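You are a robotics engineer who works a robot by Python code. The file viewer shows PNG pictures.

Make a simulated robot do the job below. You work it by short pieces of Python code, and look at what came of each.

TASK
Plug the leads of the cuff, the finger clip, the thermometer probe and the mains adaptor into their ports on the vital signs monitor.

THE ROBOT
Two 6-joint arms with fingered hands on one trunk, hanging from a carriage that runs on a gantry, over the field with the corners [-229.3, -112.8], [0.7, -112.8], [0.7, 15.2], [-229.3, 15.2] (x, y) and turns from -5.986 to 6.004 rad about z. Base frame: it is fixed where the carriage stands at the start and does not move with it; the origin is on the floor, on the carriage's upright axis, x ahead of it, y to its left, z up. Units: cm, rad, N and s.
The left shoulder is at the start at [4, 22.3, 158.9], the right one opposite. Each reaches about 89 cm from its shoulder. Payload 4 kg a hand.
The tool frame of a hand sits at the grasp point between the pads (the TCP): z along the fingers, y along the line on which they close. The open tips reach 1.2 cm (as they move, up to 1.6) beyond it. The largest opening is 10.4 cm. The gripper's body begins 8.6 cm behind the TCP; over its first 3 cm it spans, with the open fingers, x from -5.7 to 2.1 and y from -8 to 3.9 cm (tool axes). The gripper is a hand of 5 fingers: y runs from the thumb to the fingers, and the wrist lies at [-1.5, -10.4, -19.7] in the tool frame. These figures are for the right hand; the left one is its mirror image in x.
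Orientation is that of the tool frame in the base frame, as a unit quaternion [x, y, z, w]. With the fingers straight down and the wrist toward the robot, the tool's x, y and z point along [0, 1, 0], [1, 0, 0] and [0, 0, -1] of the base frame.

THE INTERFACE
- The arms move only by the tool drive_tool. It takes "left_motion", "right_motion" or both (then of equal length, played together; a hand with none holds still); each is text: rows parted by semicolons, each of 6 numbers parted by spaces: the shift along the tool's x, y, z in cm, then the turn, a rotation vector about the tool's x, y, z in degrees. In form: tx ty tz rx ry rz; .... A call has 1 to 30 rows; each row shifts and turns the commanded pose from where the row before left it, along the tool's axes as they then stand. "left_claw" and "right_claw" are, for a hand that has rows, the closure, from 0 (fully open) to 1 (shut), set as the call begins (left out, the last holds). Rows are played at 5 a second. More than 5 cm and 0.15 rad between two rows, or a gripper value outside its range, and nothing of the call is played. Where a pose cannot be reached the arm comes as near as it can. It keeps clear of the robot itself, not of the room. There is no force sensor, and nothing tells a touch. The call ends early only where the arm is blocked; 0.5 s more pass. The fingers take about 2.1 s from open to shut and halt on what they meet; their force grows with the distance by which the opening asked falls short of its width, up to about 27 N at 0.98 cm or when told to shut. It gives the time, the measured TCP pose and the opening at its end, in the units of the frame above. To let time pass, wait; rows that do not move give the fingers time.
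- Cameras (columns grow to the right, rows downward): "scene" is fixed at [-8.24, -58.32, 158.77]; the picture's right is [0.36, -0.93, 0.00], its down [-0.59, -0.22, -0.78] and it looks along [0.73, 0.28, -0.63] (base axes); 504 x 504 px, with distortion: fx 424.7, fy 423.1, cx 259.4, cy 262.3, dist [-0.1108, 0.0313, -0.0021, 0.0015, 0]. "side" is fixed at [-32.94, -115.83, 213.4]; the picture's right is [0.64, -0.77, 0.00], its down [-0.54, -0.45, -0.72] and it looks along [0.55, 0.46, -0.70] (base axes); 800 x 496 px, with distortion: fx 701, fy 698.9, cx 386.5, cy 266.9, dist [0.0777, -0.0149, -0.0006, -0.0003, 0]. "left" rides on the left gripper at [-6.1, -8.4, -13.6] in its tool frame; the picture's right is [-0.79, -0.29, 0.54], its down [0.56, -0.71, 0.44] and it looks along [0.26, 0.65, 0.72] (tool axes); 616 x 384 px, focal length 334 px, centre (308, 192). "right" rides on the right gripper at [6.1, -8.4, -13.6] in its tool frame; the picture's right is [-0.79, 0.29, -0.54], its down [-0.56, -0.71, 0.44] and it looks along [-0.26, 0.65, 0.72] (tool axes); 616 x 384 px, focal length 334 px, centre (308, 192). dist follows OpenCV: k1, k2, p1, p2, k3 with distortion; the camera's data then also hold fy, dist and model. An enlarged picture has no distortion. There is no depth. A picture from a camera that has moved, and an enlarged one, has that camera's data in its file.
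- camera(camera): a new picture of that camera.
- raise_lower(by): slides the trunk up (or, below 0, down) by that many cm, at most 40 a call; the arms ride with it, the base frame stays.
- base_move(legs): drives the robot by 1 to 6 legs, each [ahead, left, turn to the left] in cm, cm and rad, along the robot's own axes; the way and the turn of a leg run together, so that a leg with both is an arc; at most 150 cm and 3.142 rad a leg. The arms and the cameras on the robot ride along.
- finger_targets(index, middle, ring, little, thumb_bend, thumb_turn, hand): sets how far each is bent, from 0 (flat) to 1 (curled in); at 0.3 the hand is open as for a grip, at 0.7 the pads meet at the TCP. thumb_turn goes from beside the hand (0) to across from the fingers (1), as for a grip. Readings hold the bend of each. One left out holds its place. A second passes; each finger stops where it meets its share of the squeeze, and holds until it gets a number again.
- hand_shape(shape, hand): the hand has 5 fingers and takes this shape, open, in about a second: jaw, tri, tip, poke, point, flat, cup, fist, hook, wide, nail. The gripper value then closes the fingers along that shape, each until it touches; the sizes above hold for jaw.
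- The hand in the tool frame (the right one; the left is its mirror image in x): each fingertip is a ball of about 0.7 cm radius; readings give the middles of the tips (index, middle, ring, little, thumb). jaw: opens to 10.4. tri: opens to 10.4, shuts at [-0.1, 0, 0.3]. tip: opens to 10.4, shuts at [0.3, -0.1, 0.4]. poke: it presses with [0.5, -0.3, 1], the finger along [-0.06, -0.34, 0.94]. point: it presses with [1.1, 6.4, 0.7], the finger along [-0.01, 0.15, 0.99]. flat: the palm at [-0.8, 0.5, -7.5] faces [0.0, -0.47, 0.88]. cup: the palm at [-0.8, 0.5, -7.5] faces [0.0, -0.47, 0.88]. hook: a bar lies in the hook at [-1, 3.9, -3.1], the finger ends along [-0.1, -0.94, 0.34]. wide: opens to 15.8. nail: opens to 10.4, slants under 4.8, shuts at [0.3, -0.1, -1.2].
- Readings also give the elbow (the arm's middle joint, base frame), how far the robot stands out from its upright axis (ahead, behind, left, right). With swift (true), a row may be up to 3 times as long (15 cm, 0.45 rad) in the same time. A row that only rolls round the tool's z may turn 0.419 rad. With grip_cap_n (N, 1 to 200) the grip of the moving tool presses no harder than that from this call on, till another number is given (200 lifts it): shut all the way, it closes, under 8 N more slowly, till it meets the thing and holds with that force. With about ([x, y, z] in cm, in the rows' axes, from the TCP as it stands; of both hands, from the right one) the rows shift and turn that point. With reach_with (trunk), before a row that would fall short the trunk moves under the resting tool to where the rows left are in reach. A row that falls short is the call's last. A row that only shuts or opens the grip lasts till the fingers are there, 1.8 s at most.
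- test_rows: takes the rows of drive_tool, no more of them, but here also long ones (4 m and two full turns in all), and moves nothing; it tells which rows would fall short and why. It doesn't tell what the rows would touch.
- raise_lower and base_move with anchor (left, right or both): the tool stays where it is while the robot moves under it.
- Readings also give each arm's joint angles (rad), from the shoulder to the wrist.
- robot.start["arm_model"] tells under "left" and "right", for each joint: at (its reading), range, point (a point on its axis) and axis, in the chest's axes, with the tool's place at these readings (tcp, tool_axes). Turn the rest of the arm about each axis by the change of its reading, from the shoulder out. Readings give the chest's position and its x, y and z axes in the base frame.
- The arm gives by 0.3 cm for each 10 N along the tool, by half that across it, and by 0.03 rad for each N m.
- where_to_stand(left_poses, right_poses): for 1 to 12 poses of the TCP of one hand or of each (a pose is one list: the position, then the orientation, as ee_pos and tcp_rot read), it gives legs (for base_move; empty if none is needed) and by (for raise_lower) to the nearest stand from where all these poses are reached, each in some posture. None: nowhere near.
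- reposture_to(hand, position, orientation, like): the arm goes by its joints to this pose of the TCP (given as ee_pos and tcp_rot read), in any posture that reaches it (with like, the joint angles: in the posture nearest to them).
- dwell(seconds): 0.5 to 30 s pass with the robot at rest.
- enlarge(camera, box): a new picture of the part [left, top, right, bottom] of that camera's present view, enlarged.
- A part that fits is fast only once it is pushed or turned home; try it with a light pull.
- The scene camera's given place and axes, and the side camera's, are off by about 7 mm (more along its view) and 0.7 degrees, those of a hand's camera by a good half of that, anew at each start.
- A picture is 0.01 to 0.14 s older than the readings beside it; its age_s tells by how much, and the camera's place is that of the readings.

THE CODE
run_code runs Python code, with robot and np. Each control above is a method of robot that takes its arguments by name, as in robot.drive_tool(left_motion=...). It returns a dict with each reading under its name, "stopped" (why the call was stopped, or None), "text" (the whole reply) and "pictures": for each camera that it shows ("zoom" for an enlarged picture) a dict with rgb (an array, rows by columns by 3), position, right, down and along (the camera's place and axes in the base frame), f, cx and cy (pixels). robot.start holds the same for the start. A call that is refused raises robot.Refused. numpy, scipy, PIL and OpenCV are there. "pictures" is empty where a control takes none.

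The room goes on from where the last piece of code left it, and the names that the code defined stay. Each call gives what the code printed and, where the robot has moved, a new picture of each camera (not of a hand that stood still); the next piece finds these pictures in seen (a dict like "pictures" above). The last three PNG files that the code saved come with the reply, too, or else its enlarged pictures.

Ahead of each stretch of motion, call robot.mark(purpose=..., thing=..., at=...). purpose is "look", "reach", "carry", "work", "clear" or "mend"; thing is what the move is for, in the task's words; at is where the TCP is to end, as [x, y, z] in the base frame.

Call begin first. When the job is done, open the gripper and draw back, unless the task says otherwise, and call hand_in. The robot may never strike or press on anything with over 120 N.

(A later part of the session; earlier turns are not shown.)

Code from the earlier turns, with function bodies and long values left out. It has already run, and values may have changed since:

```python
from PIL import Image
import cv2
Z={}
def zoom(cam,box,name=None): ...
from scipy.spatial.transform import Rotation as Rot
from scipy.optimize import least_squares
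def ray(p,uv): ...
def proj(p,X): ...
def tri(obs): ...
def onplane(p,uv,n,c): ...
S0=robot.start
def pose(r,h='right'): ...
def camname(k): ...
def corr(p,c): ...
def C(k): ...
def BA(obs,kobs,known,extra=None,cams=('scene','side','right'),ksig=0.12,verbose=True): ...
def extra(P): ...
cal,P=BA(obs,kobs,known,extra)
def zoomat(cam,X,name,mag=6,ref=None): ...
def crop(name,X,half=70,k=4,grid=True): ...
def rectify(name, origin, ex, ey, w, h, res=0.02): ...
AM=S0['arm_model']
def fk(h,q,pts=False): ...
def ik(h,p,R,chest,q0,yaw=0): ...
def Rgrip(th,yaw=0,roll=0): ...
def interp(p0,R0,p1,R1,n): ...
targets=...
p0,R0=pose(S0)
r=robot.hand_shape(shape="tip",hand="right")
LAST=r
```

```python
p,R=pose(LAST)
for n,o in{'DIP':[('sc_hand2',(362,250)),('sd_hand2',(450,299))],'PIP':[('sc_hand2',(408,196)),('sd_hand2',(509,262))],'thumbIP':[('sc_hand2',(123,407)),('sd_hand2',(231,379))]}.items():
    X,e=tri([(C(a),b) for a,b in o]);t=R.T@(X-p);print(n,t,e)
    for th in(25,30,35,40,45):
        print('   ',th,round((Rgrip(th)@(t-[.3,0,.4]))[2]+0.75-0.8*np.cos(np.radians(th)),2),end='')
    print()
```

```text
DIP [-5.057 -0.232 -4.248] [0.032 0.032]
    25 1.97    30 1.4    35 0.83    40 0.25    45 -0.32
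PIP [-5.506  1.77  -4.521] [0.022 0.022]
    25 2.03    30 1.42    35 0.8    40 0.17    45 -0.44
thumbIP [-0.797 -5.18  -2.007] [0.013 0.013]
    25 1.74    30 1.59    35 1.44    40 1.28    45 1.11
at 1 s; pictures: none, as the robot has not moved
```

```python
CMD={'right':pose(S0,'right'),'left':pose(S0,'left')}
def rows_from(p0,R0,poses):
    out=[]
    for p1,R1 in poses:
        t=R0.T@(p1-p0);w=np.degrees(Rot.from_matrix(R0.T@R1).as_rotvec())
        out.append(np.r_[t,w]);p0,R0=p1,R1
    return np.array(out)
def txt(rows): return '; '.join(' '.join('%.4f'%v for v in r) for r in rows)
def path(p0,R0,p1,R1,n,via=None,ease=True):
    # smooth path; via: control points of a Bezier curve
    from math import comb
    cp=[np.array(p0,float)]+[np.array(v,float) for v in (via or [])]+[np.array(p1,float)]
    w=Rot.from_matrix(R0.T@R1).as_rotvec();m=len(cp)-1;out=[]
    for s in np.linspace(0,1,n+1)[1:]:
        if ease: s=0.45*s+0.55*(3*s*s-2*s**3)
        out.append((sum(comb(m,i)*s**i*(1-s)**(m-i)*cp[i] for i in range(m+1)),R0@Rot.from_rotvec(w*s).as_matrix()))
    return out
def show(r,h='right'):
    p,R=pose(r,h);pc,Rc=CMD[h]
    print('t',r['clock'],'stopped',r['stopped'],'pos',p,'err',p-pc,'roterr',np.degrees(Rot.from_matrix(R@Rc.T).as_rotvec()).round(2),'w',r[h+'_grip_width'])
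    f=np.array(r[h+'_fingertips']);print('  index',f[0],'thumb',f[4],'world',R@f[0]+p,R@f[4]+p,'chest',r['chest position'],'q',r[h+'_joint angles'])
def drive(poses,claw=None,h='right',test=False,**kw):
    global LAST
    rows=rows_from(*CMD[h],poses)
    a={h+'_motion':txt(rows)}
    if test:
        print('max step',np.linalg.norm(rows[:,:3],axis=1).max(),np.radians(np.linalg.norm(rows[:,3:],axis=1).max()))
        print(robot.test_rows(**a)['text']);return
    if claw is not None: a[h+'_claw']=claw
    r=robot.drive_tool(**a,**kw)
    CMD[h]=poses[-1];LAST=r;show(r,h)
    return r
TH=30
pl=path(*CMD['right'],np.array([50.0,-46.9,115.5]),Rgrip(TH),16)
drive(pl,test=True)
```

```text
max step 1.6767395243323557 0.13007503497862383
every row is in reach
right fingertips at the last pose, as now bent (base frame): [[51.1, -52.6, 115.8], [47.0, -46.5, 118.7], [45.2, -46.2, 118.6], [43.5, -45.8, 118.3], [50.0, -41.0, 115.4]]
at 1 s; pictures: scene, side
```

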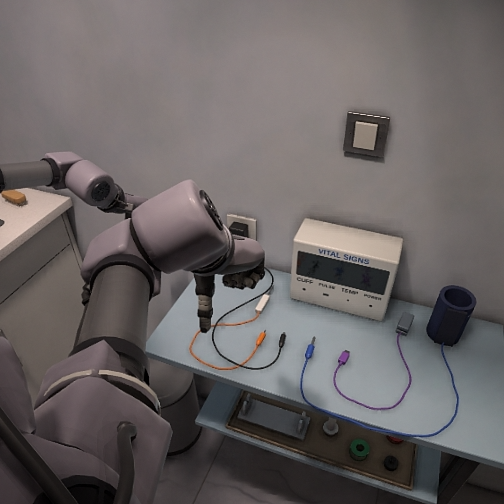

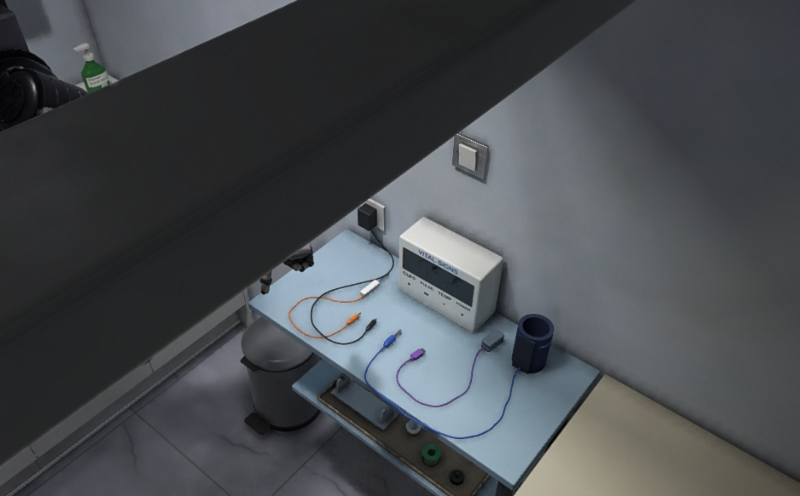

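```python
r=drive(pl,claw=0.66)
print(r['text'])
```

```text
t 4.5 stopped None pos [ 50.11 -46.92 115.62] err [ 0.11 -0.02  0.12] roterr [ 0.25 -0.27 -0.05] w 3.46
  index [0.8  2.4  0.37] thumb [-0.06 -2.72  0.26] world [ 50.985 -49.321 115.693] [ 50.192 -44.199 115.377] chest [-0.01, -0.09, 158.9] q [0.037, 0.284, 0.0, 1.698, -0.4, -1.304, 1.829]
clock: 4.5
left_ee_pos: [59.53, -1.15, 98.05]
left_tcp_rot: [0.707, 0.707, -0.001, 0.0]
left_grip_width: 10.36
left_shape: jaw
left_bend: [0.3, 0.3, 0.3, 0.3, 0.3, 0.98]
left_fingertips: [[-1.14, 5.79, 0.31], [1.02, 5.91, 0.38], [3.16, 5.87, -0.04], [5.51, 5.54, -1.81], [0.0, -5.92, 0.13]]
left_joint angles: [0.525, -0.272, 0.0, 0.698, 2.669, 0.627, -2.782]
left_elbow: [23.22, 12.93, 131.32]
right_ee_pos: [50.11, -46.92, 115.62]
right_tcp_rot: [0.965, -0.001, 0.261, -0.002]
right_grip_width: 3.46
right_shape: tip
right_bend: [0.57, 0.93, 0.95, 0.96, 0.57, 1.0]
right_fingertips: [[0.8, 2.4, 0.37], [-1.0, -0.3, -4.73], [-2.61, -0.64, -5.48], [-4.19, -1.02, -6.1], [-0.06, -2.72, 0.26]]
right_joint angles: [0.037, 0.284, 0.0, 1.698, -0.4, -1.304, 1.829]
right_elbow: [8.23, -31.76, 125.99]
right joints allow a turn about the tool's z of: [1.396, -1.571]
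trunk travel left (down, up): [-76.2, 3.8]
robot x, y, heading: [-0.38, 0.0, 0.001]
stands out: [67.1, 9.4, 29.1, 51.9]
chest position: [-0.01, -0.09, 158.9]
chest axes: [[1.0, 0.0, 0.0002], [0.0, 1.0, 0.0], [-0.0002, 0.0, 1.0]]
at 4 s; pictures: scene, right, side
```

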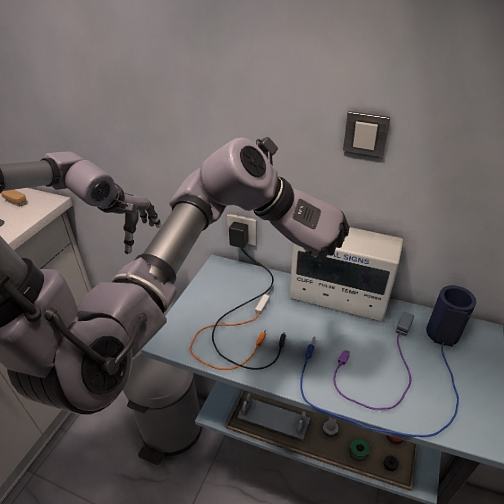

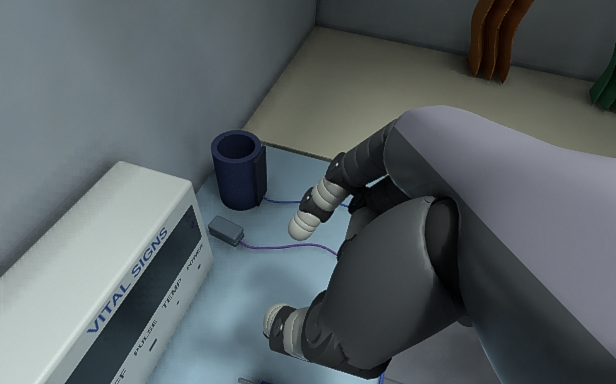

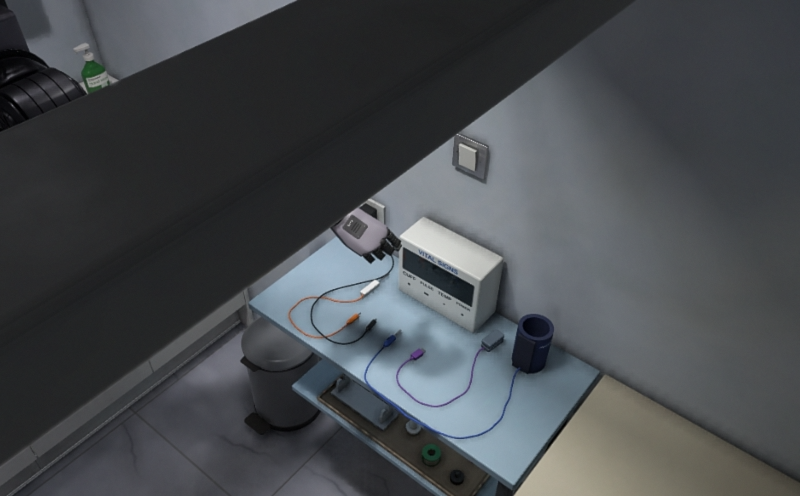

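```python
POSE={}
def snap(cam,X,name,mag=6):
    z=zoomat(cam,X,name,mag,ref=seen[cam] if False else None)
    POSE[name]=(pose(LAST,'right'),np.array(LAST['right_fingertips']))
    return z
snap('right',[66.66,-52,87.37],'r_A_ports',mag=3)
snap('right',[50.6,-46.8,115.5],'r_A_tips',mag=2.6)
zoom('scene',[225,115,309,199],'sc_cam')
```

```text
sc_cam (504, 504, 3) 2487.9 207.3 876.6
at 4 s; pictures: 031_zoom.png, 033_zoom.png, 034_zoom.png
```

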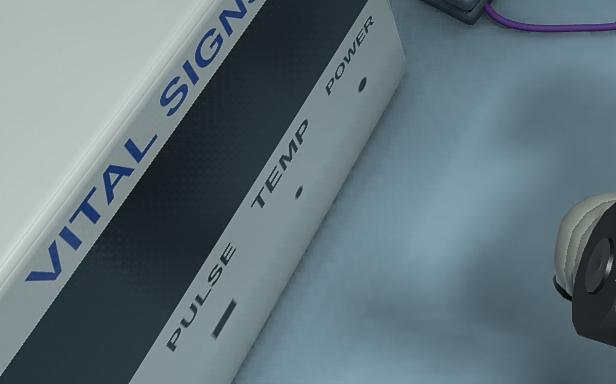

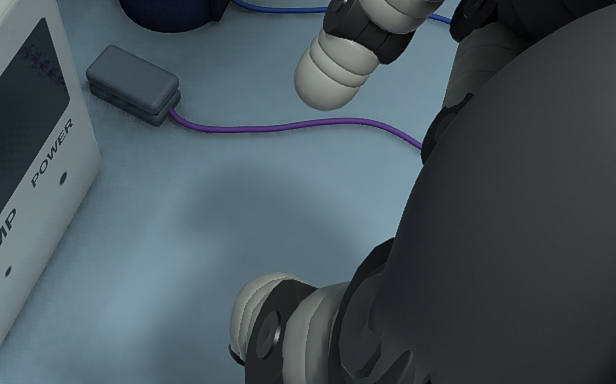

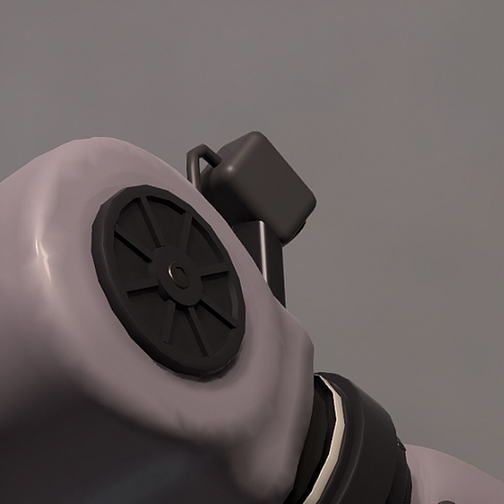

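```python
r=robot.raise_lower(by=-25,anchor="left")
LAST=r
CMD['right']=(CMD['right'][0]+[0,0,-25],CMD['right'][1])
show(r);print(r['text'])
```

```text
t 5.0 stopped None pos [ 49.84 -46.91 115.46] err [-0.16 -0.01 24.96] roterr [ 0.22 -0.13  0.06] w 3.46
  index [0.8  2.4  0.37] thumb [-0.06 -2.72  0.26] world [ 50.72  -49.309 115.532] [ 49.916 -44.189 115.216] chest [-0.02, -0.09, 158.9] q [0.037, 0.284, 0.0, 1.695, -0.401, -1.3, 1.829]
clock: 5.0
left_ee_pos: [59.51, -1.14, 98.04]
left_tcp_rot: [0.707, 0.707, -0.001, 0.0]
left_grip_width: 10.36
left_shape: jaw
left_bend: [0.3, 0.3, 0.3, 0.3, 0.3, 0.98]
left_fingertips: [[-1.14, 5.79, 0.31], [1.02, 5.91, 0.38], [3.16, 5.87, -0.04], [5.51, 5.54, -1.81], [0.0, -5.92, 0.13]]
left_joint angles: [0.525, -0.272, 0.0, 0.698, 2.669, 0.627, -2.782]
left_elbow: [23.22, 12.93, 131.32]
left hand out of reach, approached as far as the arm can: row 1
right_ee_pos: [49.84, -46.91, 115.46]
right_tcp_rot: [0.966, 0.0, 0.26, -0.002]
right_grip_width: 3.46
right_shape: tip
right_bend: [0.57, 0.93, 0.95, 0.96, 0.57, 1.0]
right_fingertips: [[0.8, 2.4, 0.37], [-1.0, -0.3, -4.73], [-2.61, -0.64, -5.48], [-4.19, -1.02, -6.1], [-0.06, -2.72, 0.26]]
right_joint angles: [0.037, 0.284, 0.0, 1.695, -0.401, -1.3, 1.829]
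right_elbow: [8.08, -31.88, 126.14]
trunk travel left (down, up): [-76.1, 3.9]
robot x, y, heading: [-0.38, 0.0, 0.001]
stands out: [67.1, 9.4, 29.1, 51.8]
chest position: [-0.02, -0.09, 158.9]
chest axes: [[1.0, 0.0, 0.0], [0.0, 1.0, 0.0], [0.0, 0.0, 1.0]]
at 5 s; pictures: scene, side
```

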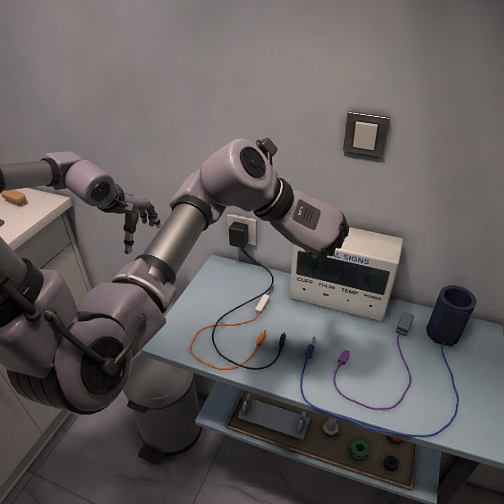

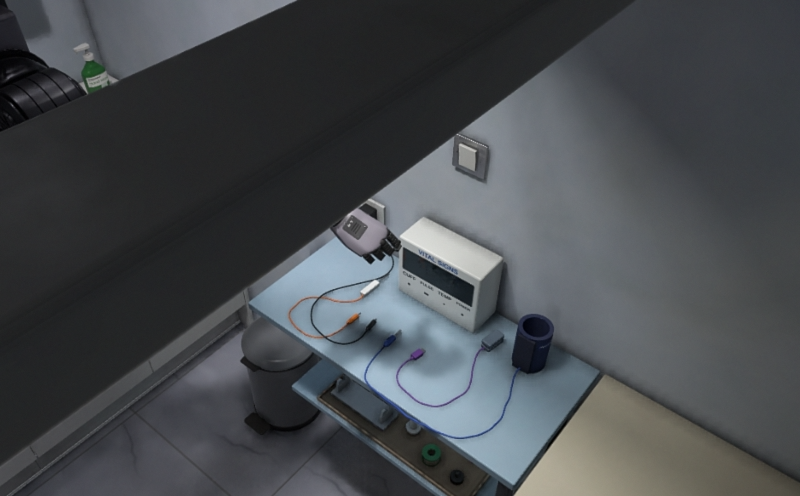

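```python
CMD['right']=(CMD['right'][0]+[0,0,25],CMD['right'][1])
q=np.array(LAST['left_joint angles']);pL,RL=pose(LAST,'left')
for dz in(-2,-5,-10,-15,-20,-25):
    q,e=ik('left',pL,RL,np.array([0,-.09,158.9+dz]),q);print(dz,q.round(2),round(e,2))
a=Z['r_A_ports']
snap('right',[66.66,-52,87.37],'r_B_ports',mag=3)
b=Z['r_B_ports']
def blob(name,uv,rad=12,thr=0.5):
    im=Z[name]['rgb'].astype(float).mean(2);u,v=int(round(uv[0])),int(round(uv[1]))
    s=im[v-rad:v+rad+1,u-rad:u+rad+1]
    bg=np.median(np.r_[s[0],s[-1],s[:,0],s[:,-1]]);lo=np.percentile(s,1)
    w=np.clip(((bg-s)/(bg-lo)-0.25)/0.5,0,1)
    from scipy import ndimage as ni
    lab,n=ni.label(w>0)
    cs=ni.center_of_mass(w,lab,range(1,n+1));ms=ni.sum(w,lab,range(1,n+1))
    i=np.argmax([m/(4+np.hypot(c[0]-rad,c[1]-rad)) for c,m in zip(cs,ms)])
    return np.array([u-rad+cs[i][1],v-rad+cs[i][0]])
for n in('r_A_ports','r_B_ports'):
    z=Z[n]
    for k in('PULSE','TEMP','POWER'):
        pr=proj(C(n),P[k]);uv=blob(n,pr,26 if k=='PULSE' else 16)
        print(n,k,pr.round(1),uv.round(1),((uv-[z['cx'],z['cy']])/z['f']*1000).round(2))
    print(z['position'],z['along'])
zoom('scene',[90,330,250,490],'sc_bin');zoom('side',[200,290,360,440],'sd_bin')
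```

```text
-2 [ 0.48 -0.28  0.    0.84  2.71  0.71 -2.85] 0.0
-5 [ 0.43 -0.3   0.    1.    2.74  0.82 -2.92] 0.0
-10 [ 0.39 -0.33  0.    1.21  2.75  0.97 -3.  ] 0.0
-15 [ 0.4  -0.37  0.    1.34  2.71  1.12 -3.  ] 0.92
-20 [ 0.43 -0.4   0.    1.43  2.7   1.26 -3.  ] 1.79
-25 [ 0.5  -0.4   0.    1.5   2.73  1.4  -3.  ] 2.6
r_A_ports PULSE [233.5 320.4] [223.8 318.6] [-464.05  457.18]
r_A_ports TEMP [307.2 193.6] [298.6 191.9] [-389.53  330.84]
r_A_ports POWER [369.2  85.6] [362.   84.2] [-326.21  223.41]
[ 48.56 -38.73 130.45] [ 0.139 -0.643 -0.753]
r_B_ports PULSE [233.7 319.6] [221.  321.8] [-466.86  455.93]
r_B_ports TEMP [307.3 193.6] [296.3 195. ] [-391.82  329.41]
r_B_ports POWER [369.2  86.2] [360.1  87.3] [-328.12  221.97]
[ 48.49 -38.52 130.41] [ 0.139 -0.644 -0.752]
sc_bin (504, 504, 3) 1236.2 526.1 -198.7
sd_bin (499, 800, 3) 2336.6 752.9 -76.9
at 5 s; pictures: 038_zoom.png, 039_zoom.png, 040_zoom.png
```

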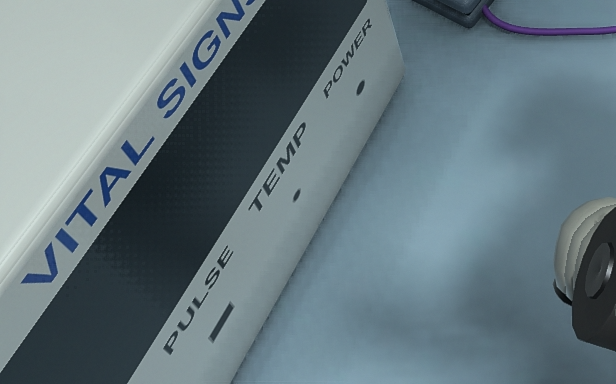

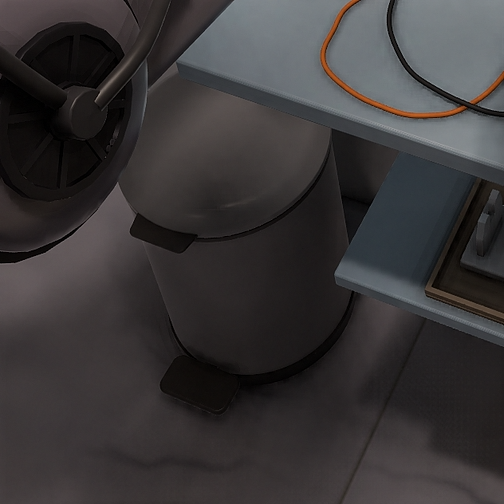

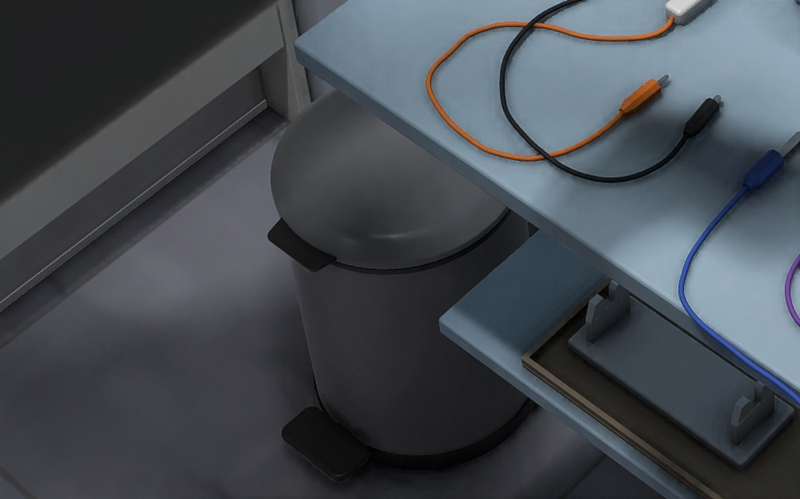

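```python
print('bin tab',tri([(C('sc_bin'),(163,235)),(C('sd_bin'),(302,245))]))
print('pedal',tri([(C('sc_bin'),(198,385)),(C('sd_bin'),(325,442))]))
print('table corner',tri([(C('sc_bin'),(178,63)),(C('sd_bin'),(297,41))]))
print('cabinet foot',onplane(C('sd_bin'),(300,125),[0,0,1],0),onplane(C('sd_bin'),(0,345),[0,0,1],0))
print('cab top',onplane(C('sc_lhand'),(192,250),[1,0,0],78))
```

```text
bin tab (array([46.814,  5.548, 36.506]), array([0.07, 0.07]))
pedal (array([45.246,  6.421,  4.357]), array([0.051, 0.051]))
table corner (array([ 39.413, -10.659,  81.865]), array([0.163, 0.163]))
cabinet foot [75.657 44.441  0.   ] [32.5   45.841  0.   ]
cab top [78.    39.736 90.25 ]
at 5 s; pictures: none, as the robot has not moved
```

```python
r=robot.raise_lower(by=-25)
LAST=r
CMD['right']=(CMD['right'][0]+[0,0,-25],CMD['right'][1])
CMD['left']=(CMD['left'][0]+[0,0,-25],CMD['left'][1])
show(r);print(r['text'])
```

```text
t 8.5 stopped None pos [ 49.91 -46.93  90.59] err [-0.09 -0.03  0.09] roterr [ 0.22 -0.27  0.06] w 3.46
  index [0.8  2.4  0.37] thumb [-0.06 -2.72  0.26] world [ 50.79  -49.329  90.664] [ 49.986 -44.209  90.346] chest [-0.05, 0.0, 133.81] q [0.035, 0.284, 0.0, 1.698, -0.401, -1.304, 1.827]
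clock: 8.5
left_ee_pos: [59.58, -1.21, 73.06]
left_tcp_rot: [0.707, 0.707, -0.001, 0.0]
left_grip_width: 10.36
left_shape: jaw
left_bend: [0.3, 0.3, 0.3, 0.3, 0.3, 0.98]
left_fingertips: [[-1.14, 5.79, 0.31], [1.02, 5.91, 0.38], [3.16, 5.87, -0.04], [5.51, 5.54, -1.81], [0.0, -5.92, 0.13]]
left_joint angles: [0.522, -0.272, 0.0, 0.705, 2.672, 0.63, -2.787]
left_elbow: [23.28, 12.91, 106.81]
right_ee_pos: [49.91, -46.93, 90.59]
right_tcp_rot: [0.965, 0.0, 0.261, -0.002]
right_grip_width: 3.46
right_shape: tip
right_bend: [0.57, 0.93, 0.95, 0.96, 0.57, 1.0]
right_fingertips: [[0.8, 2.4, 0.37], [-1.0, -0.3, -4.73], [-2.61, -0.64, -5.48], [-4.19, -1.02, -6.1], [-0.06, -2.72, 0.26]]
right_joint angles: [0.035, 0.284, 0.0, 1.698, -0.401, -1.304, 1.827]
right_elbow: [8.16, -31.97, 101.16]
trunk travel left (down, up): [-51.1, 28.9]
robot x, y, heading: [-0.38, 0.0, 0.001]
stands out: [67.1, 9.4, 29.1, 51.8]
chest position: [-0.05, 0.0, 133.81]
chest axes: [[1.0, 0.0, 0.0003], [0.0, 1.0, 0.0], [-0.0003, 0.0, 1.0]]
at 8 s; pictures: scene, right, left, side
```

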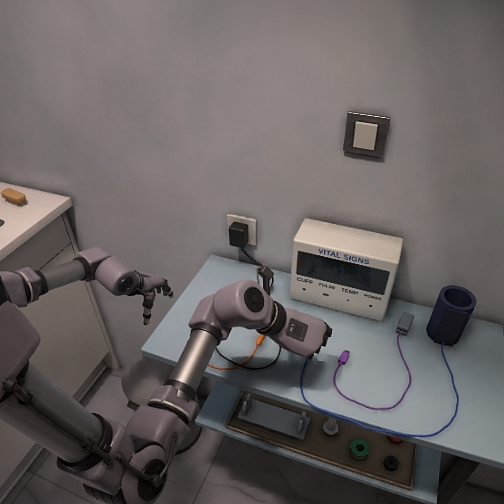

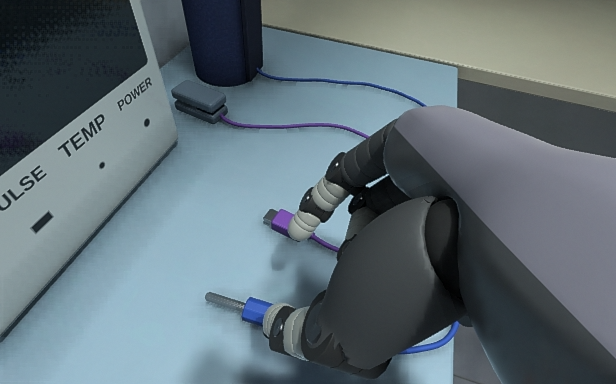

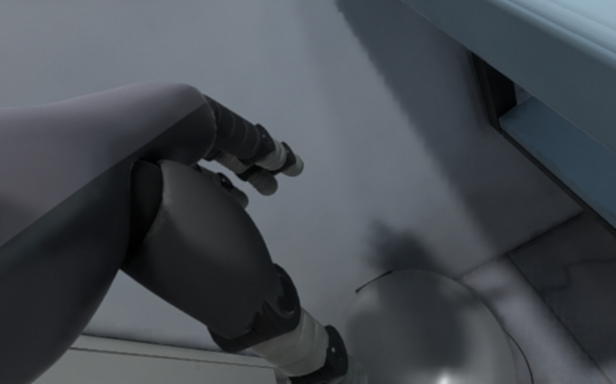

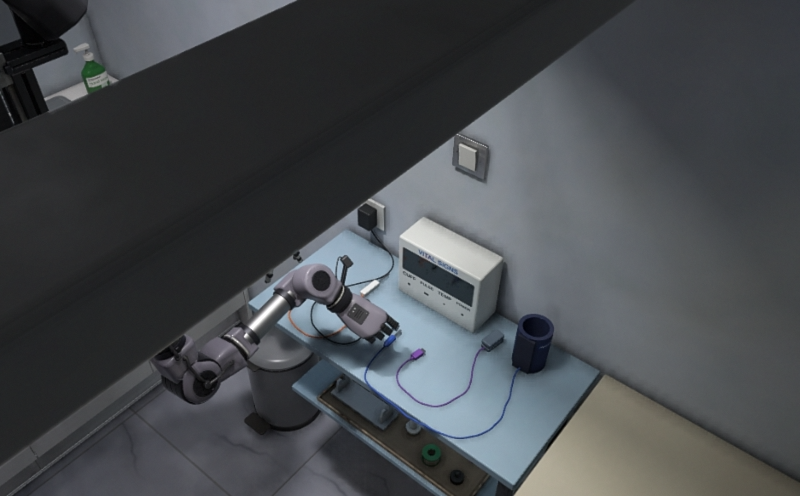

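```python
snap('right',[66.66,-51.5,87.37],'r_C_ports',mag=2.6)
snap('right',[55,-50,83.1],'r_C_plugs',mag=2.8)
snap('right',[66.66,-46.5,87.37],'r_C_pulse',mag=6)
```

```text
at 8 s; pictures: 044_zoom.png, 046_zoom.png, 048_zoom.png
```

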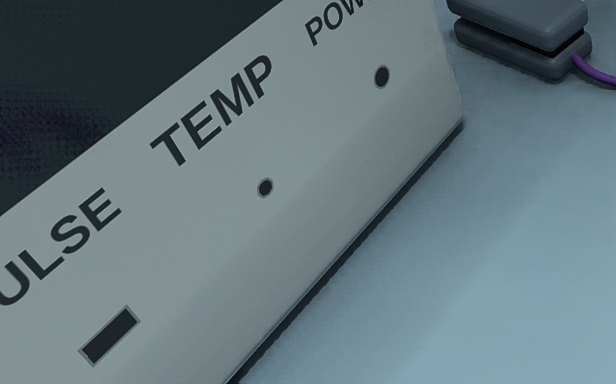

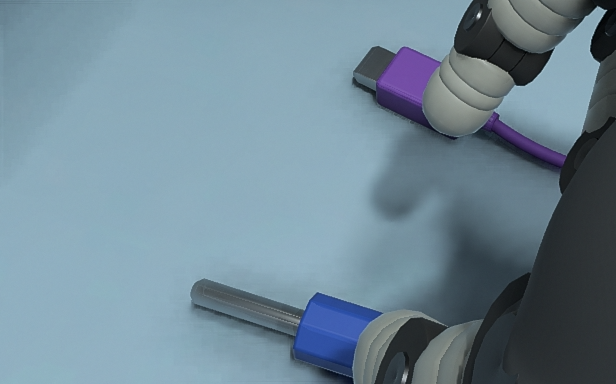

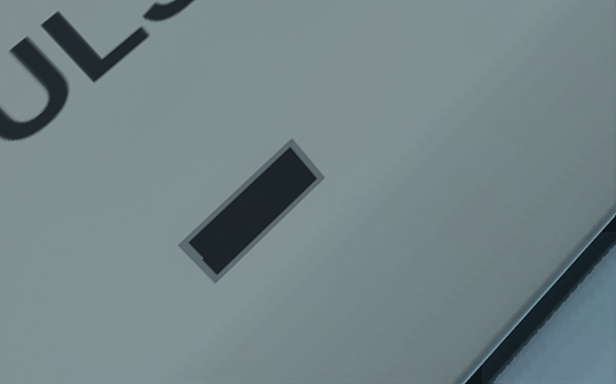

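```python
snap('side',[51,-47,88],'sd_C_hand',mag=6)
snap('side',[66.66,-49,90],'sd_face',mag=6)
snap('scene',[66.66,-45,90],'sc_faceL',mag=6)
snap('scene',[66.66,-54,90],'sc_faceR',mag=6)
Image.fromarray(Z['sd_C_hand']['rgb']).save('a.png')
Image.fromarray(np.hstack([Z['sc_faceL']['rgb'],Z['sc_faceR']['rgb']])).save('b.png')
Image.fromarray(Z['sd_face']['rgb']).save('c.png')
```

```text
at 8 s; pictures: a.png, b.png, c.png
```

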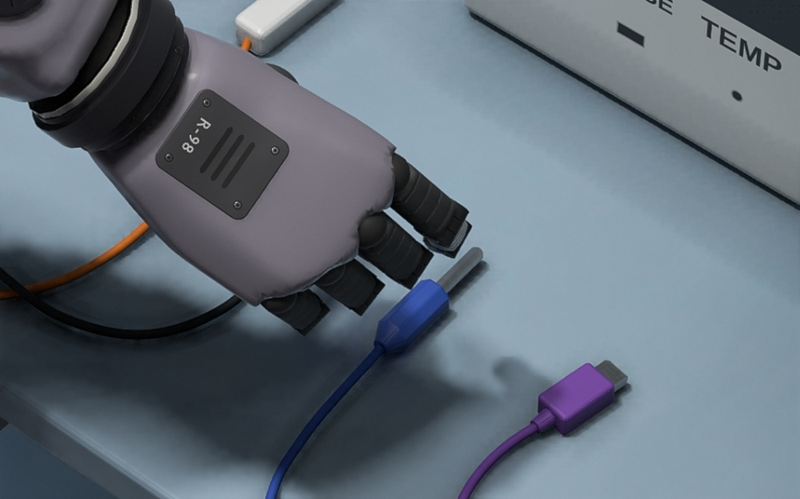

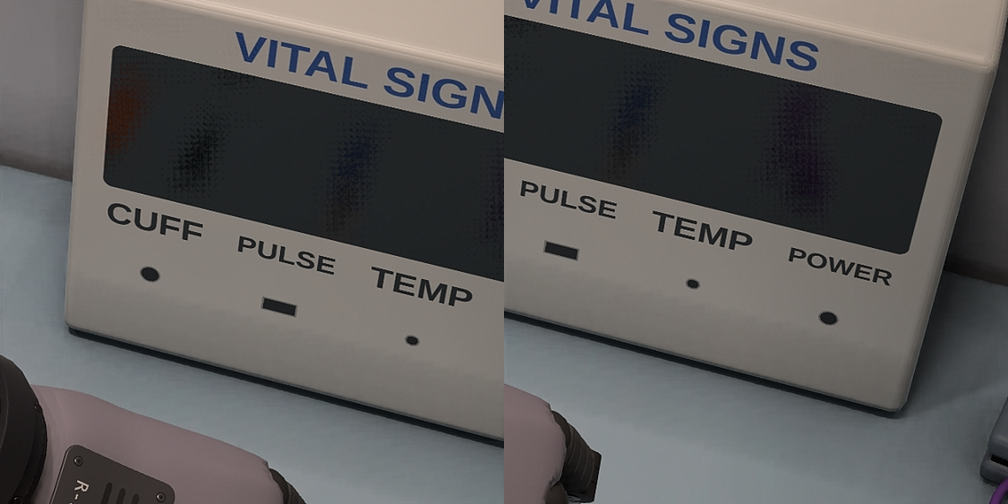

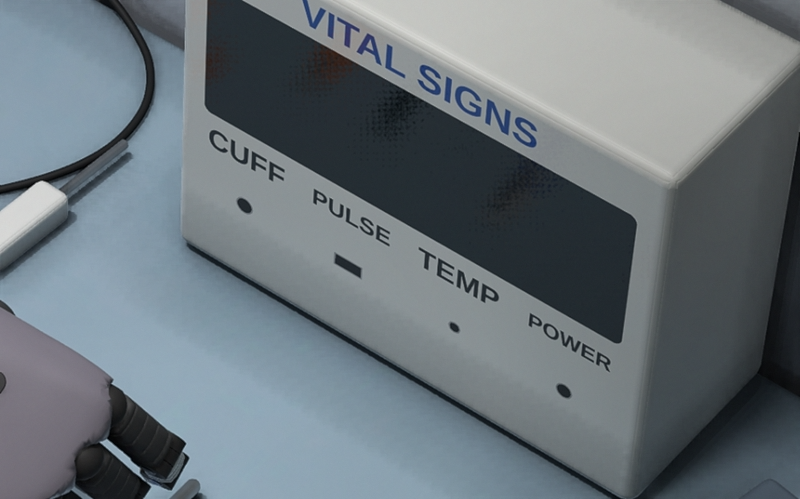

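```python
snap('right',[55,-54.9,83],'r_C_pblade',mag=6)
snap('side',[54,-54.7,83],'sd_pblade',mag=6)
def enh(a,lo=None,hi=None,g=1):
    a=a.astype(float);lo=np.percentile(a,0.5) if lo is None else lo;hi=np.percentile(a,99.5) if hi is None else hi
    return (np.clip((a-lo)/(hi-lo),0,1)**g*255).astype(np.uint8)
a,_=crop('r_C_pulse',(252,211),80,4)
b,_=crop('r_C_pblade',[54.6,-54.9,83],80,4)
Image.fromarray(np.hstack([enh(a,g=.55),enh(b,g=.8)])).save('a.png')
a,_=crop('sd_pblade',[54.6,-54.9,83],40,6)
b,_=crop('sd_face',P['PULSE'],40,6)
c,_=crop('sc_faceL',P['PULSE'],40,6)
Image.fromarray(np.hstack([enh(a),enh(b,g=.6),enh(c,g=.6)])).save('b.png')
```

```text
at 8 s; pictures: a.png, b.png
```

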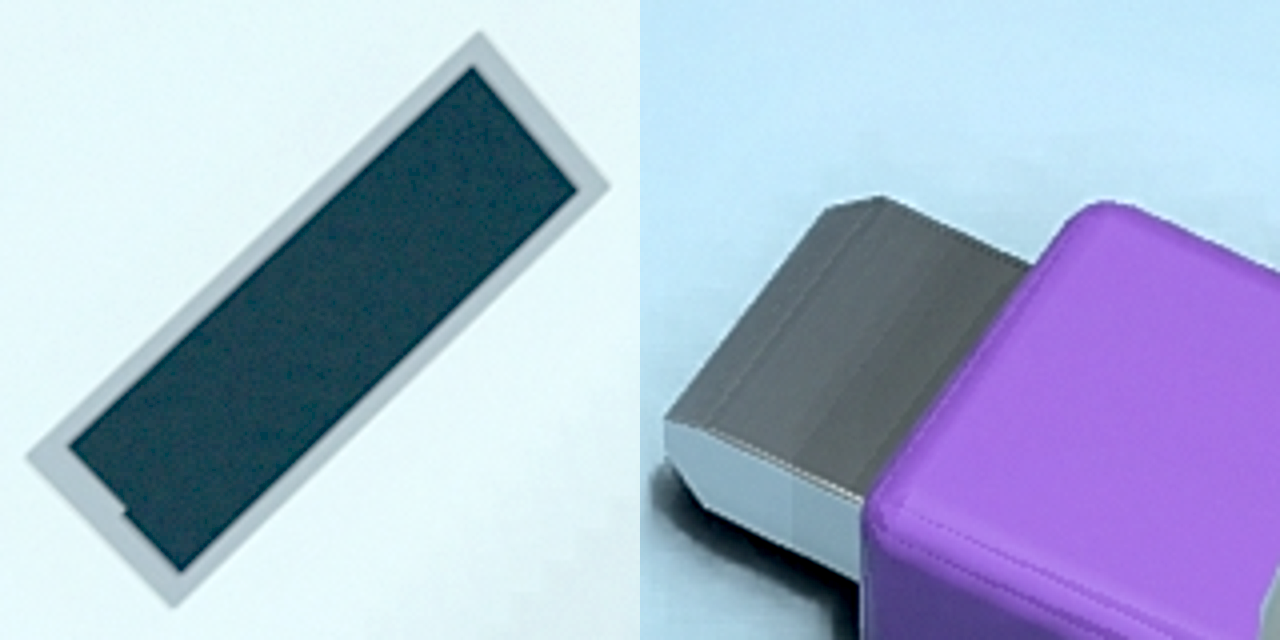

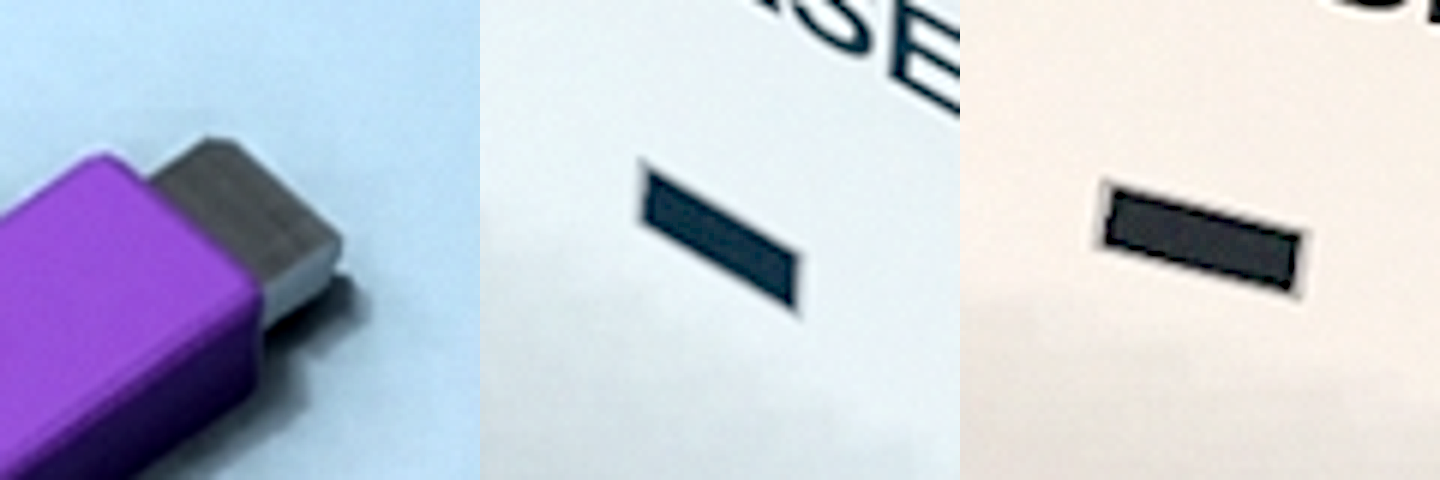

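```python
from scipy import ndimage as ni
ims=[]
for n in('sd_face','sc_faceL','sc_faceR','r_A_ports','r_C_ports'):
    ims.append(rectify(n,[66.66,-49.3,88.3],[0,-1,0],[0,0,-1],24,5,0.02))
Image.fromarray(np.vstack(ims)).save('a.png')
```

```text
at 8 s; pictures: a.png
```

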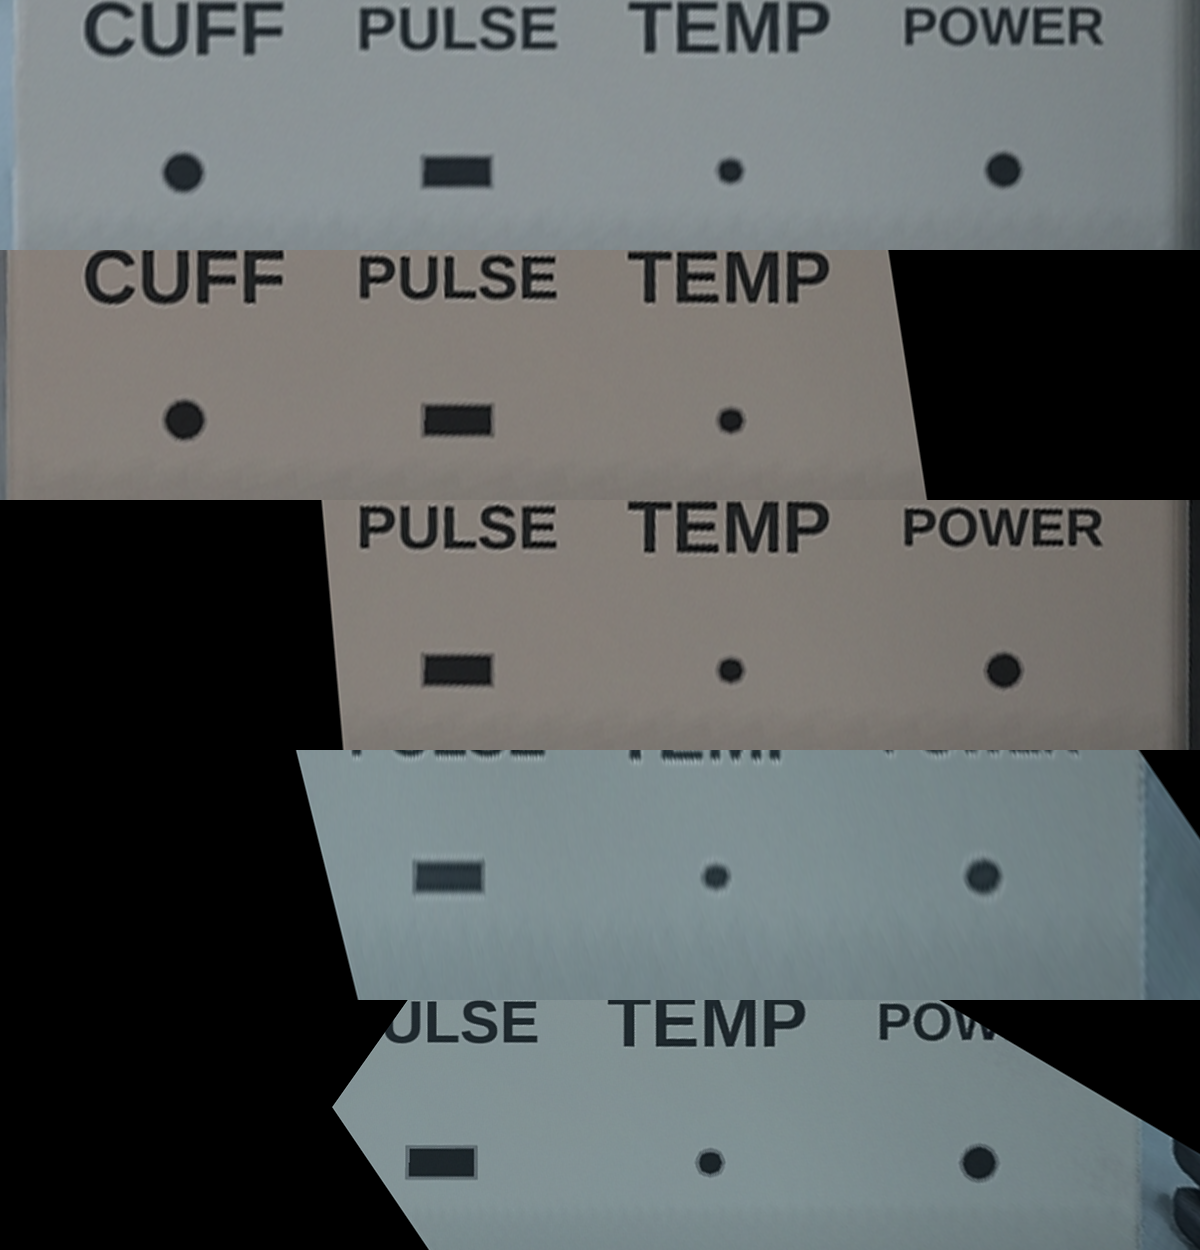

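```python
RES=0.02
def dark(a):
    g=a.astype(np.float32).mean(2)
    bg=cv2.GaussianBlur(cv2.dilate(g,np.ones((25,25),np.uint8)),(0,0),8)
    return np.clip(1-g/np.maximum(bg,1),0,1)
F0=np.array([66.66,-49.3,93.5]);FW,FH=23.0,16.0
Tm=dark(rectify('sd_face',F0,[0,-1,0],[0,0,-1],FW,FH,RES))
Tm2=dark(rectify('z3',F0,[0,-1,0],[0,0,-1],FW,FH,RES))
def px2f(u,v): return np.array([F0[1]+FW/2-(u+.5)*RES,F0[2]+FH/2-(v+.5)*RES])
def f2px(y,z): return np.array([(F0[1]+FW/2-y)/RES-.5,(F0[2]+FH/2-z)/RES-.5])
m=Tm>0.42
vv=int(f2px(0,91.1)[1]);m[:vv]=False;m[int(f2px(0,86.5)[1]):]=False
lab,n=ni.label(m);LM={}
for i in range(1,n+1):
    if (lab==i).sum()<200: continue
    ys,xs=np.nonzero(lab==i)
    if xs.min()<20 or xs.max()>Tm.shape[1]-20: continue
    w=np.clip((Tm-0.2)/0.4,0,1)*ni.binary_dilation(lab==i,iterations=3)
    v,u=ni.center_of_mass(w);yz=px2f(u,v)
    nm='L%d'%len(LM)
    for k in('CUFF','PULSE','TEMP','POWER'):
        if np.linalg.norm(yz-P[k][1:])<.3: nm=k
    LM[nm]=(u,v)
for j,y in enumerate(np.arange(-44.6,-55,-1.4)): LM['V%d'%j]=tuple(f2px(y,99.4))
print({k:px2f(*v).round(2).tolist() for k,v in LM.items()})
Image.fromarray((255-Tm*255).astype(np.uint8)).save('a.png')
```

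```text
{'L0': [-39.43, 90.22], 'L1': [-41.53, 90.31], 'L2': [-42.47, 90.32], 'L3': [-50.3, 90.39], 'L4': [-51.18, 90.25], 'L5': [-52.36, 90.26], 'L6': [-53.39, 90.35], 'L7': [-40.6, 90.18], 'L8': [-47.26, 90.23], 'L9': [-48.02, 90.23], 'L10': [-56.47, 90.27], 'L11': [-44.78, 90.3], 'L12': [-45.68, 90.2], 'L13': [-46.37, 90.14], 'L14': [-55.65, 90.34], 'L15': [-57.4, 90.28], 'L16': [-58.22, 90.28], 'L17': [-58.98, 90.31], 'POWER': [-57.37, 87.4], 'CUFF': [-40.97, 87.35], 'PULSE': [-46.44, 87.36], 'TEMP': [-51.91, 87.38], 'V0': [-44.6, 99.4], 'V1': [-46.0, 99.4], 'V2': [-47.4, 99.4], 'V3': [-48.8, 99.4], 'V4': [-50.2, 99.4], 'V5': [-51.6, 99.4], 'V6': [-53.0, 99.4], 'V7': [-54.4, 99.4]}
at 8 s; pictures: a.png
```

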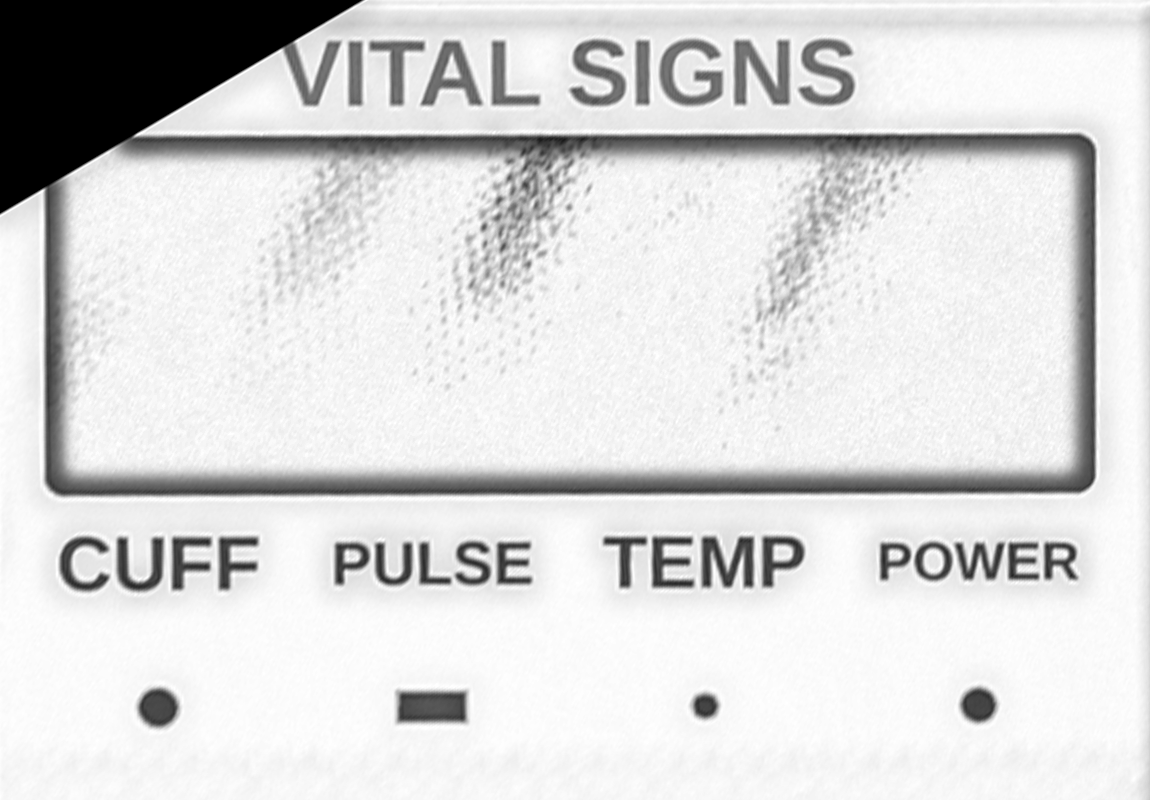

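```python
Tg=rectify('sd_face',F0,[0,-1,0],[0,0,-1],FW,FH,RES).astype(np.float32).mean(2)
for j in range(8): LM.pop('V%d'%j)
for j,y in enumerate(np.arange(-45.3,-55,-1.4)): LM['V%d'%j]=tuple(f2px(y,100.0))
L3={k:np.r_[66.66,px2f(*v)] for k,v in LM.items()}
def hs(k): return (48,32) if k=='PULSE' else (32,32) if k in('CUFF','TEMP','POWER') else (38,40)
TP={k:cv2.getRectSubPix(Tg,(2*hs(k)[0]+1,2*hs(k)[1]+1),tuple(map(float,v))) for k,v in LM.items()}
FACE={'ey':np.array([0,-1.,0])}
def projN(q,X):
    d=np.asarray(X,float)-q['position'];zz=d@q['along']
    x=(d@q['right'])/zz;y=(d@q['down'])/zz
    if 'dist' in q:
        k1,k2,p1,p2,k3=q['dist'];r2=x*x+y*y;s=1+k1*r2+k2*r2*r2
        x,y=x*s+2*p1*x*y+p2*(r2+2*x*x),y*s+p1*(r2+2*y*y)+2*p2*x*y
    return np.stack([q['cx']+q['f']*x,q['cy']+q.get('fy',q['f'])*y],-1)
def match(q,marg=15,minncc=0.85,keys=None):
    g=q['rgb'].astype(np.float32).mean(2);H,W=g.shape;out={}
    for k in (keys or LM):
        a,b=hs(k)
        U,V=np.meshgrid(np.arange(-a-marg,a+marg+1),np.arange(-b-marg,b+marg+1))
        X=L3[k]+RES*(U[...,None]*FACE['ey']+V[...,None]*np.array([0,0,-1.]))
        if (L3[k]-q['position'])@q['along']<2: continue
        uv=(projN(q,X)-.5).astype(np.float32)
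        c=uv[b+marg,a+marg]
        if not(0<c[0]<W and 0<c[1]<H): continue
        im=cv2.remap(g,uv[...,0],uv[...,1],cv2.INTER_CUBIC,borderMode=cv2.BORDER_REPLICATE)
        im=cv2.GaussianBlur(im,(0,0),1.2)
        S=cv2.matchTemplate(im,TP[k],cv2.TM_CCOEFF_NORMED)
        j,i=np.unravel_index(S.argmax(),S.shape)
        if S[j,i]<minncc or min(i,j)==0 or max(i,j)==2*marg: continue
        sub=uv[j+b-26:j+b+27,i+a-(a-12):i+a+(a-12)]
        if sub.min()<0 or sub[...,0].max()>W-1 or sub[...,1].max()>H-1: continue
        di=.5*(S[j,i-1]-S[j,i+1])/(S[j,i-1]-2*S[j,i]+S[j,i+1]);dj=.5*(S[j-1,i]-S[j+1,i])/(S[j-1,i]-2*S[j,i]+S[j+1,i])
        Xm=L3[k]+RES*((i+di-marg)*FACE['ey']+(j+dj-marg)*np.array([0,0,-1.]))
        out[k]=(projN(q,Xm),float(S[j,i]))
    return out
def pnp(q,m,sp=0.4,sr=0.01):
    ks=list(m);X=np.array([L3[k] for k in ks]);uv=np.array([m[k][0] for k in ks])
    def f(c): return np.r_[((projN(corr(q,c),X)-uv)/0.5).ravel(),c[:3]/sp,c[3:]/sr]
    s=least_squares(f,np.zeros(6),loss='cauchy',f_scale=2,x_scale=[1,1,1,.03,.03,.03]) if False else least_squares(f,least_squares(f,np.zeros(6),loss='soft_l1').x,loss='cauchy',f_scale=2)
    return corr(q,s.x),s.fun[:-6].reshape(-1,2)*.5
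def facefit(q,marg=60):
    m=match(q,marg,0.8)
    if len(m)<1: return q,{}
    q1,e=pnp(q,m);m=match(q1,12,0.88)
    if not m: return q1,{}
    q2,e=pnp(q,m);m=match(q2,8,0.9)
    return q2,m
MT={}
for n in('sd_face','sc_faceL','sc_faceR','z1','r_A_ports','r_B_ports','r_C_ports','r_C_pulse','r_ports','r_hand2','r_tips'):
    q,m=facefit(C(n));MT[n]=m
    e=np.array([projN(q,L3[k])-m[k][0] for k in m]) if m else np.zeros((1,2))
    print(n,len(m),'rms',np.sqrt((e**2).mean()).round(2),'max',np.abs(e).max().round(2),'dpos',q['position']-C(n)['position'],list(m))
```

```text
sd_face 29 rms 0.0 max 0.01 dpos [-0.003 -0.001  0.002] ['L0', 'L1', 'L2', 'L3', 'L4', 'L5', 'L6', 'L7', 'L8', 'L9', 'L10', 'L11', 'L12', 'L13', 'L14', 'L15', 'L16', 'L17', 'POWER', 'CUFF', 'PULSE', 'TEMP', 'V0', 'V1', 'V2', 'V3', 'V4', 'V5', 'V6']
sc_faceL 22 rms 0.11 max 0.4 dpos [-0.026 -0.224  0.002] ['L0', 'L1', 'L2', 'L3', 'L4', 'L5', 'L6', 'L7', 'L8', 'L9', 'L11', 'L12', 'L13', 'CUFF', 'PULSE', 'TEMP', 'V0', 'V1', 'V2', 'V3', 'V4', 'V5']
sc_faceR 22 rms 0.12 max 0.41 dpos [-0.071 -0.224 -0.002] ['L3', 'L4', 'L5', 'L6', 'L8', 'L9', 'L10', 'L11', 'L12', 'L13', 'L14', 'L15', 'L16', 'L17', 'POWER', 'PULSE', 'TEMP', 'V2', 'V3', 'V4', 'V5', 'V6']
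z1 29 rms 0.08 max 0.27 dpos [-0.058 -0.216  0.002] ['L0', 'L1', 'L2', 'L3', 'L4', 'L5', 'L6', 'L7', 'L8', 'L9', 'L10', 'L11', 'L12', 'L13', 'L14', 'L15', 'L16', 'L17', 'POWER', 'CUFF', 'PULSE', 'TEMP', 'V0', 'V1', 'V2', 'V3', 'V4', 'V5', 'V6']
r_A_ports 23 rms 0.24 max 0.71 dpos [-0.575 -0.035  0.07 ] ['L3', 'L4', 'L5', 'L6', 'L8', 'L9', 'L10', 'L11', 'L12', 'L13', 'L14', 'L15', 'L16', 'L17', 'POWER', 'PULSE', 'TEMP', 'V0', 'V1', 'V2', 'V3', 'V4', 'V5']
r_B_ports 23 rms 0.23 max 0.69 dpos [-0.53  -0.226 -0.009] ['L3', 'L4', 'L5', 'L6', 'L8', 'L9', 'L10', 'L11', 'L12', 'L13', 'L14', 'L15', 'L16', 'L17', 'POWER', 'PULSE', 'TEMP', 'V0', 'V1', 'V2', 'V3', 'V4', 'V5']
r_C_ports 11 rms 0.2 max 0.48 dpos [-0.71  -0.453  0.188] ['L3', 'L4', 'L5', 'L6', 'L8', 'L9', 'L13', 'L14', 'POWER', 'PULSE', 'TEMP']
r_C_pulse 1 rms 0.0 max 0.0 dpos [-0.094 -0.176 -0.023] ['PULSE']
r_ports 6 rms 0.17 max 0.45 dpos [-0.11  -0.075  0.138] ['L0', 'L1', 'L2', 'L7', 'CUFF', 'V0']
r_hand2 8 rms 0.14 max 0.36 dpos [-0.173 -0.141  0.07 ] ['L0', 'L1', 'L2', 'L5', 'L7', 'CUFF', 'TEMP', 'V0']
r_tips 1 rms 0.0 max 0.0 dpos [-0.005  0.014 -0.008] ['CUFF']
at 8 s; pictures: none, as the robot has not moved
```

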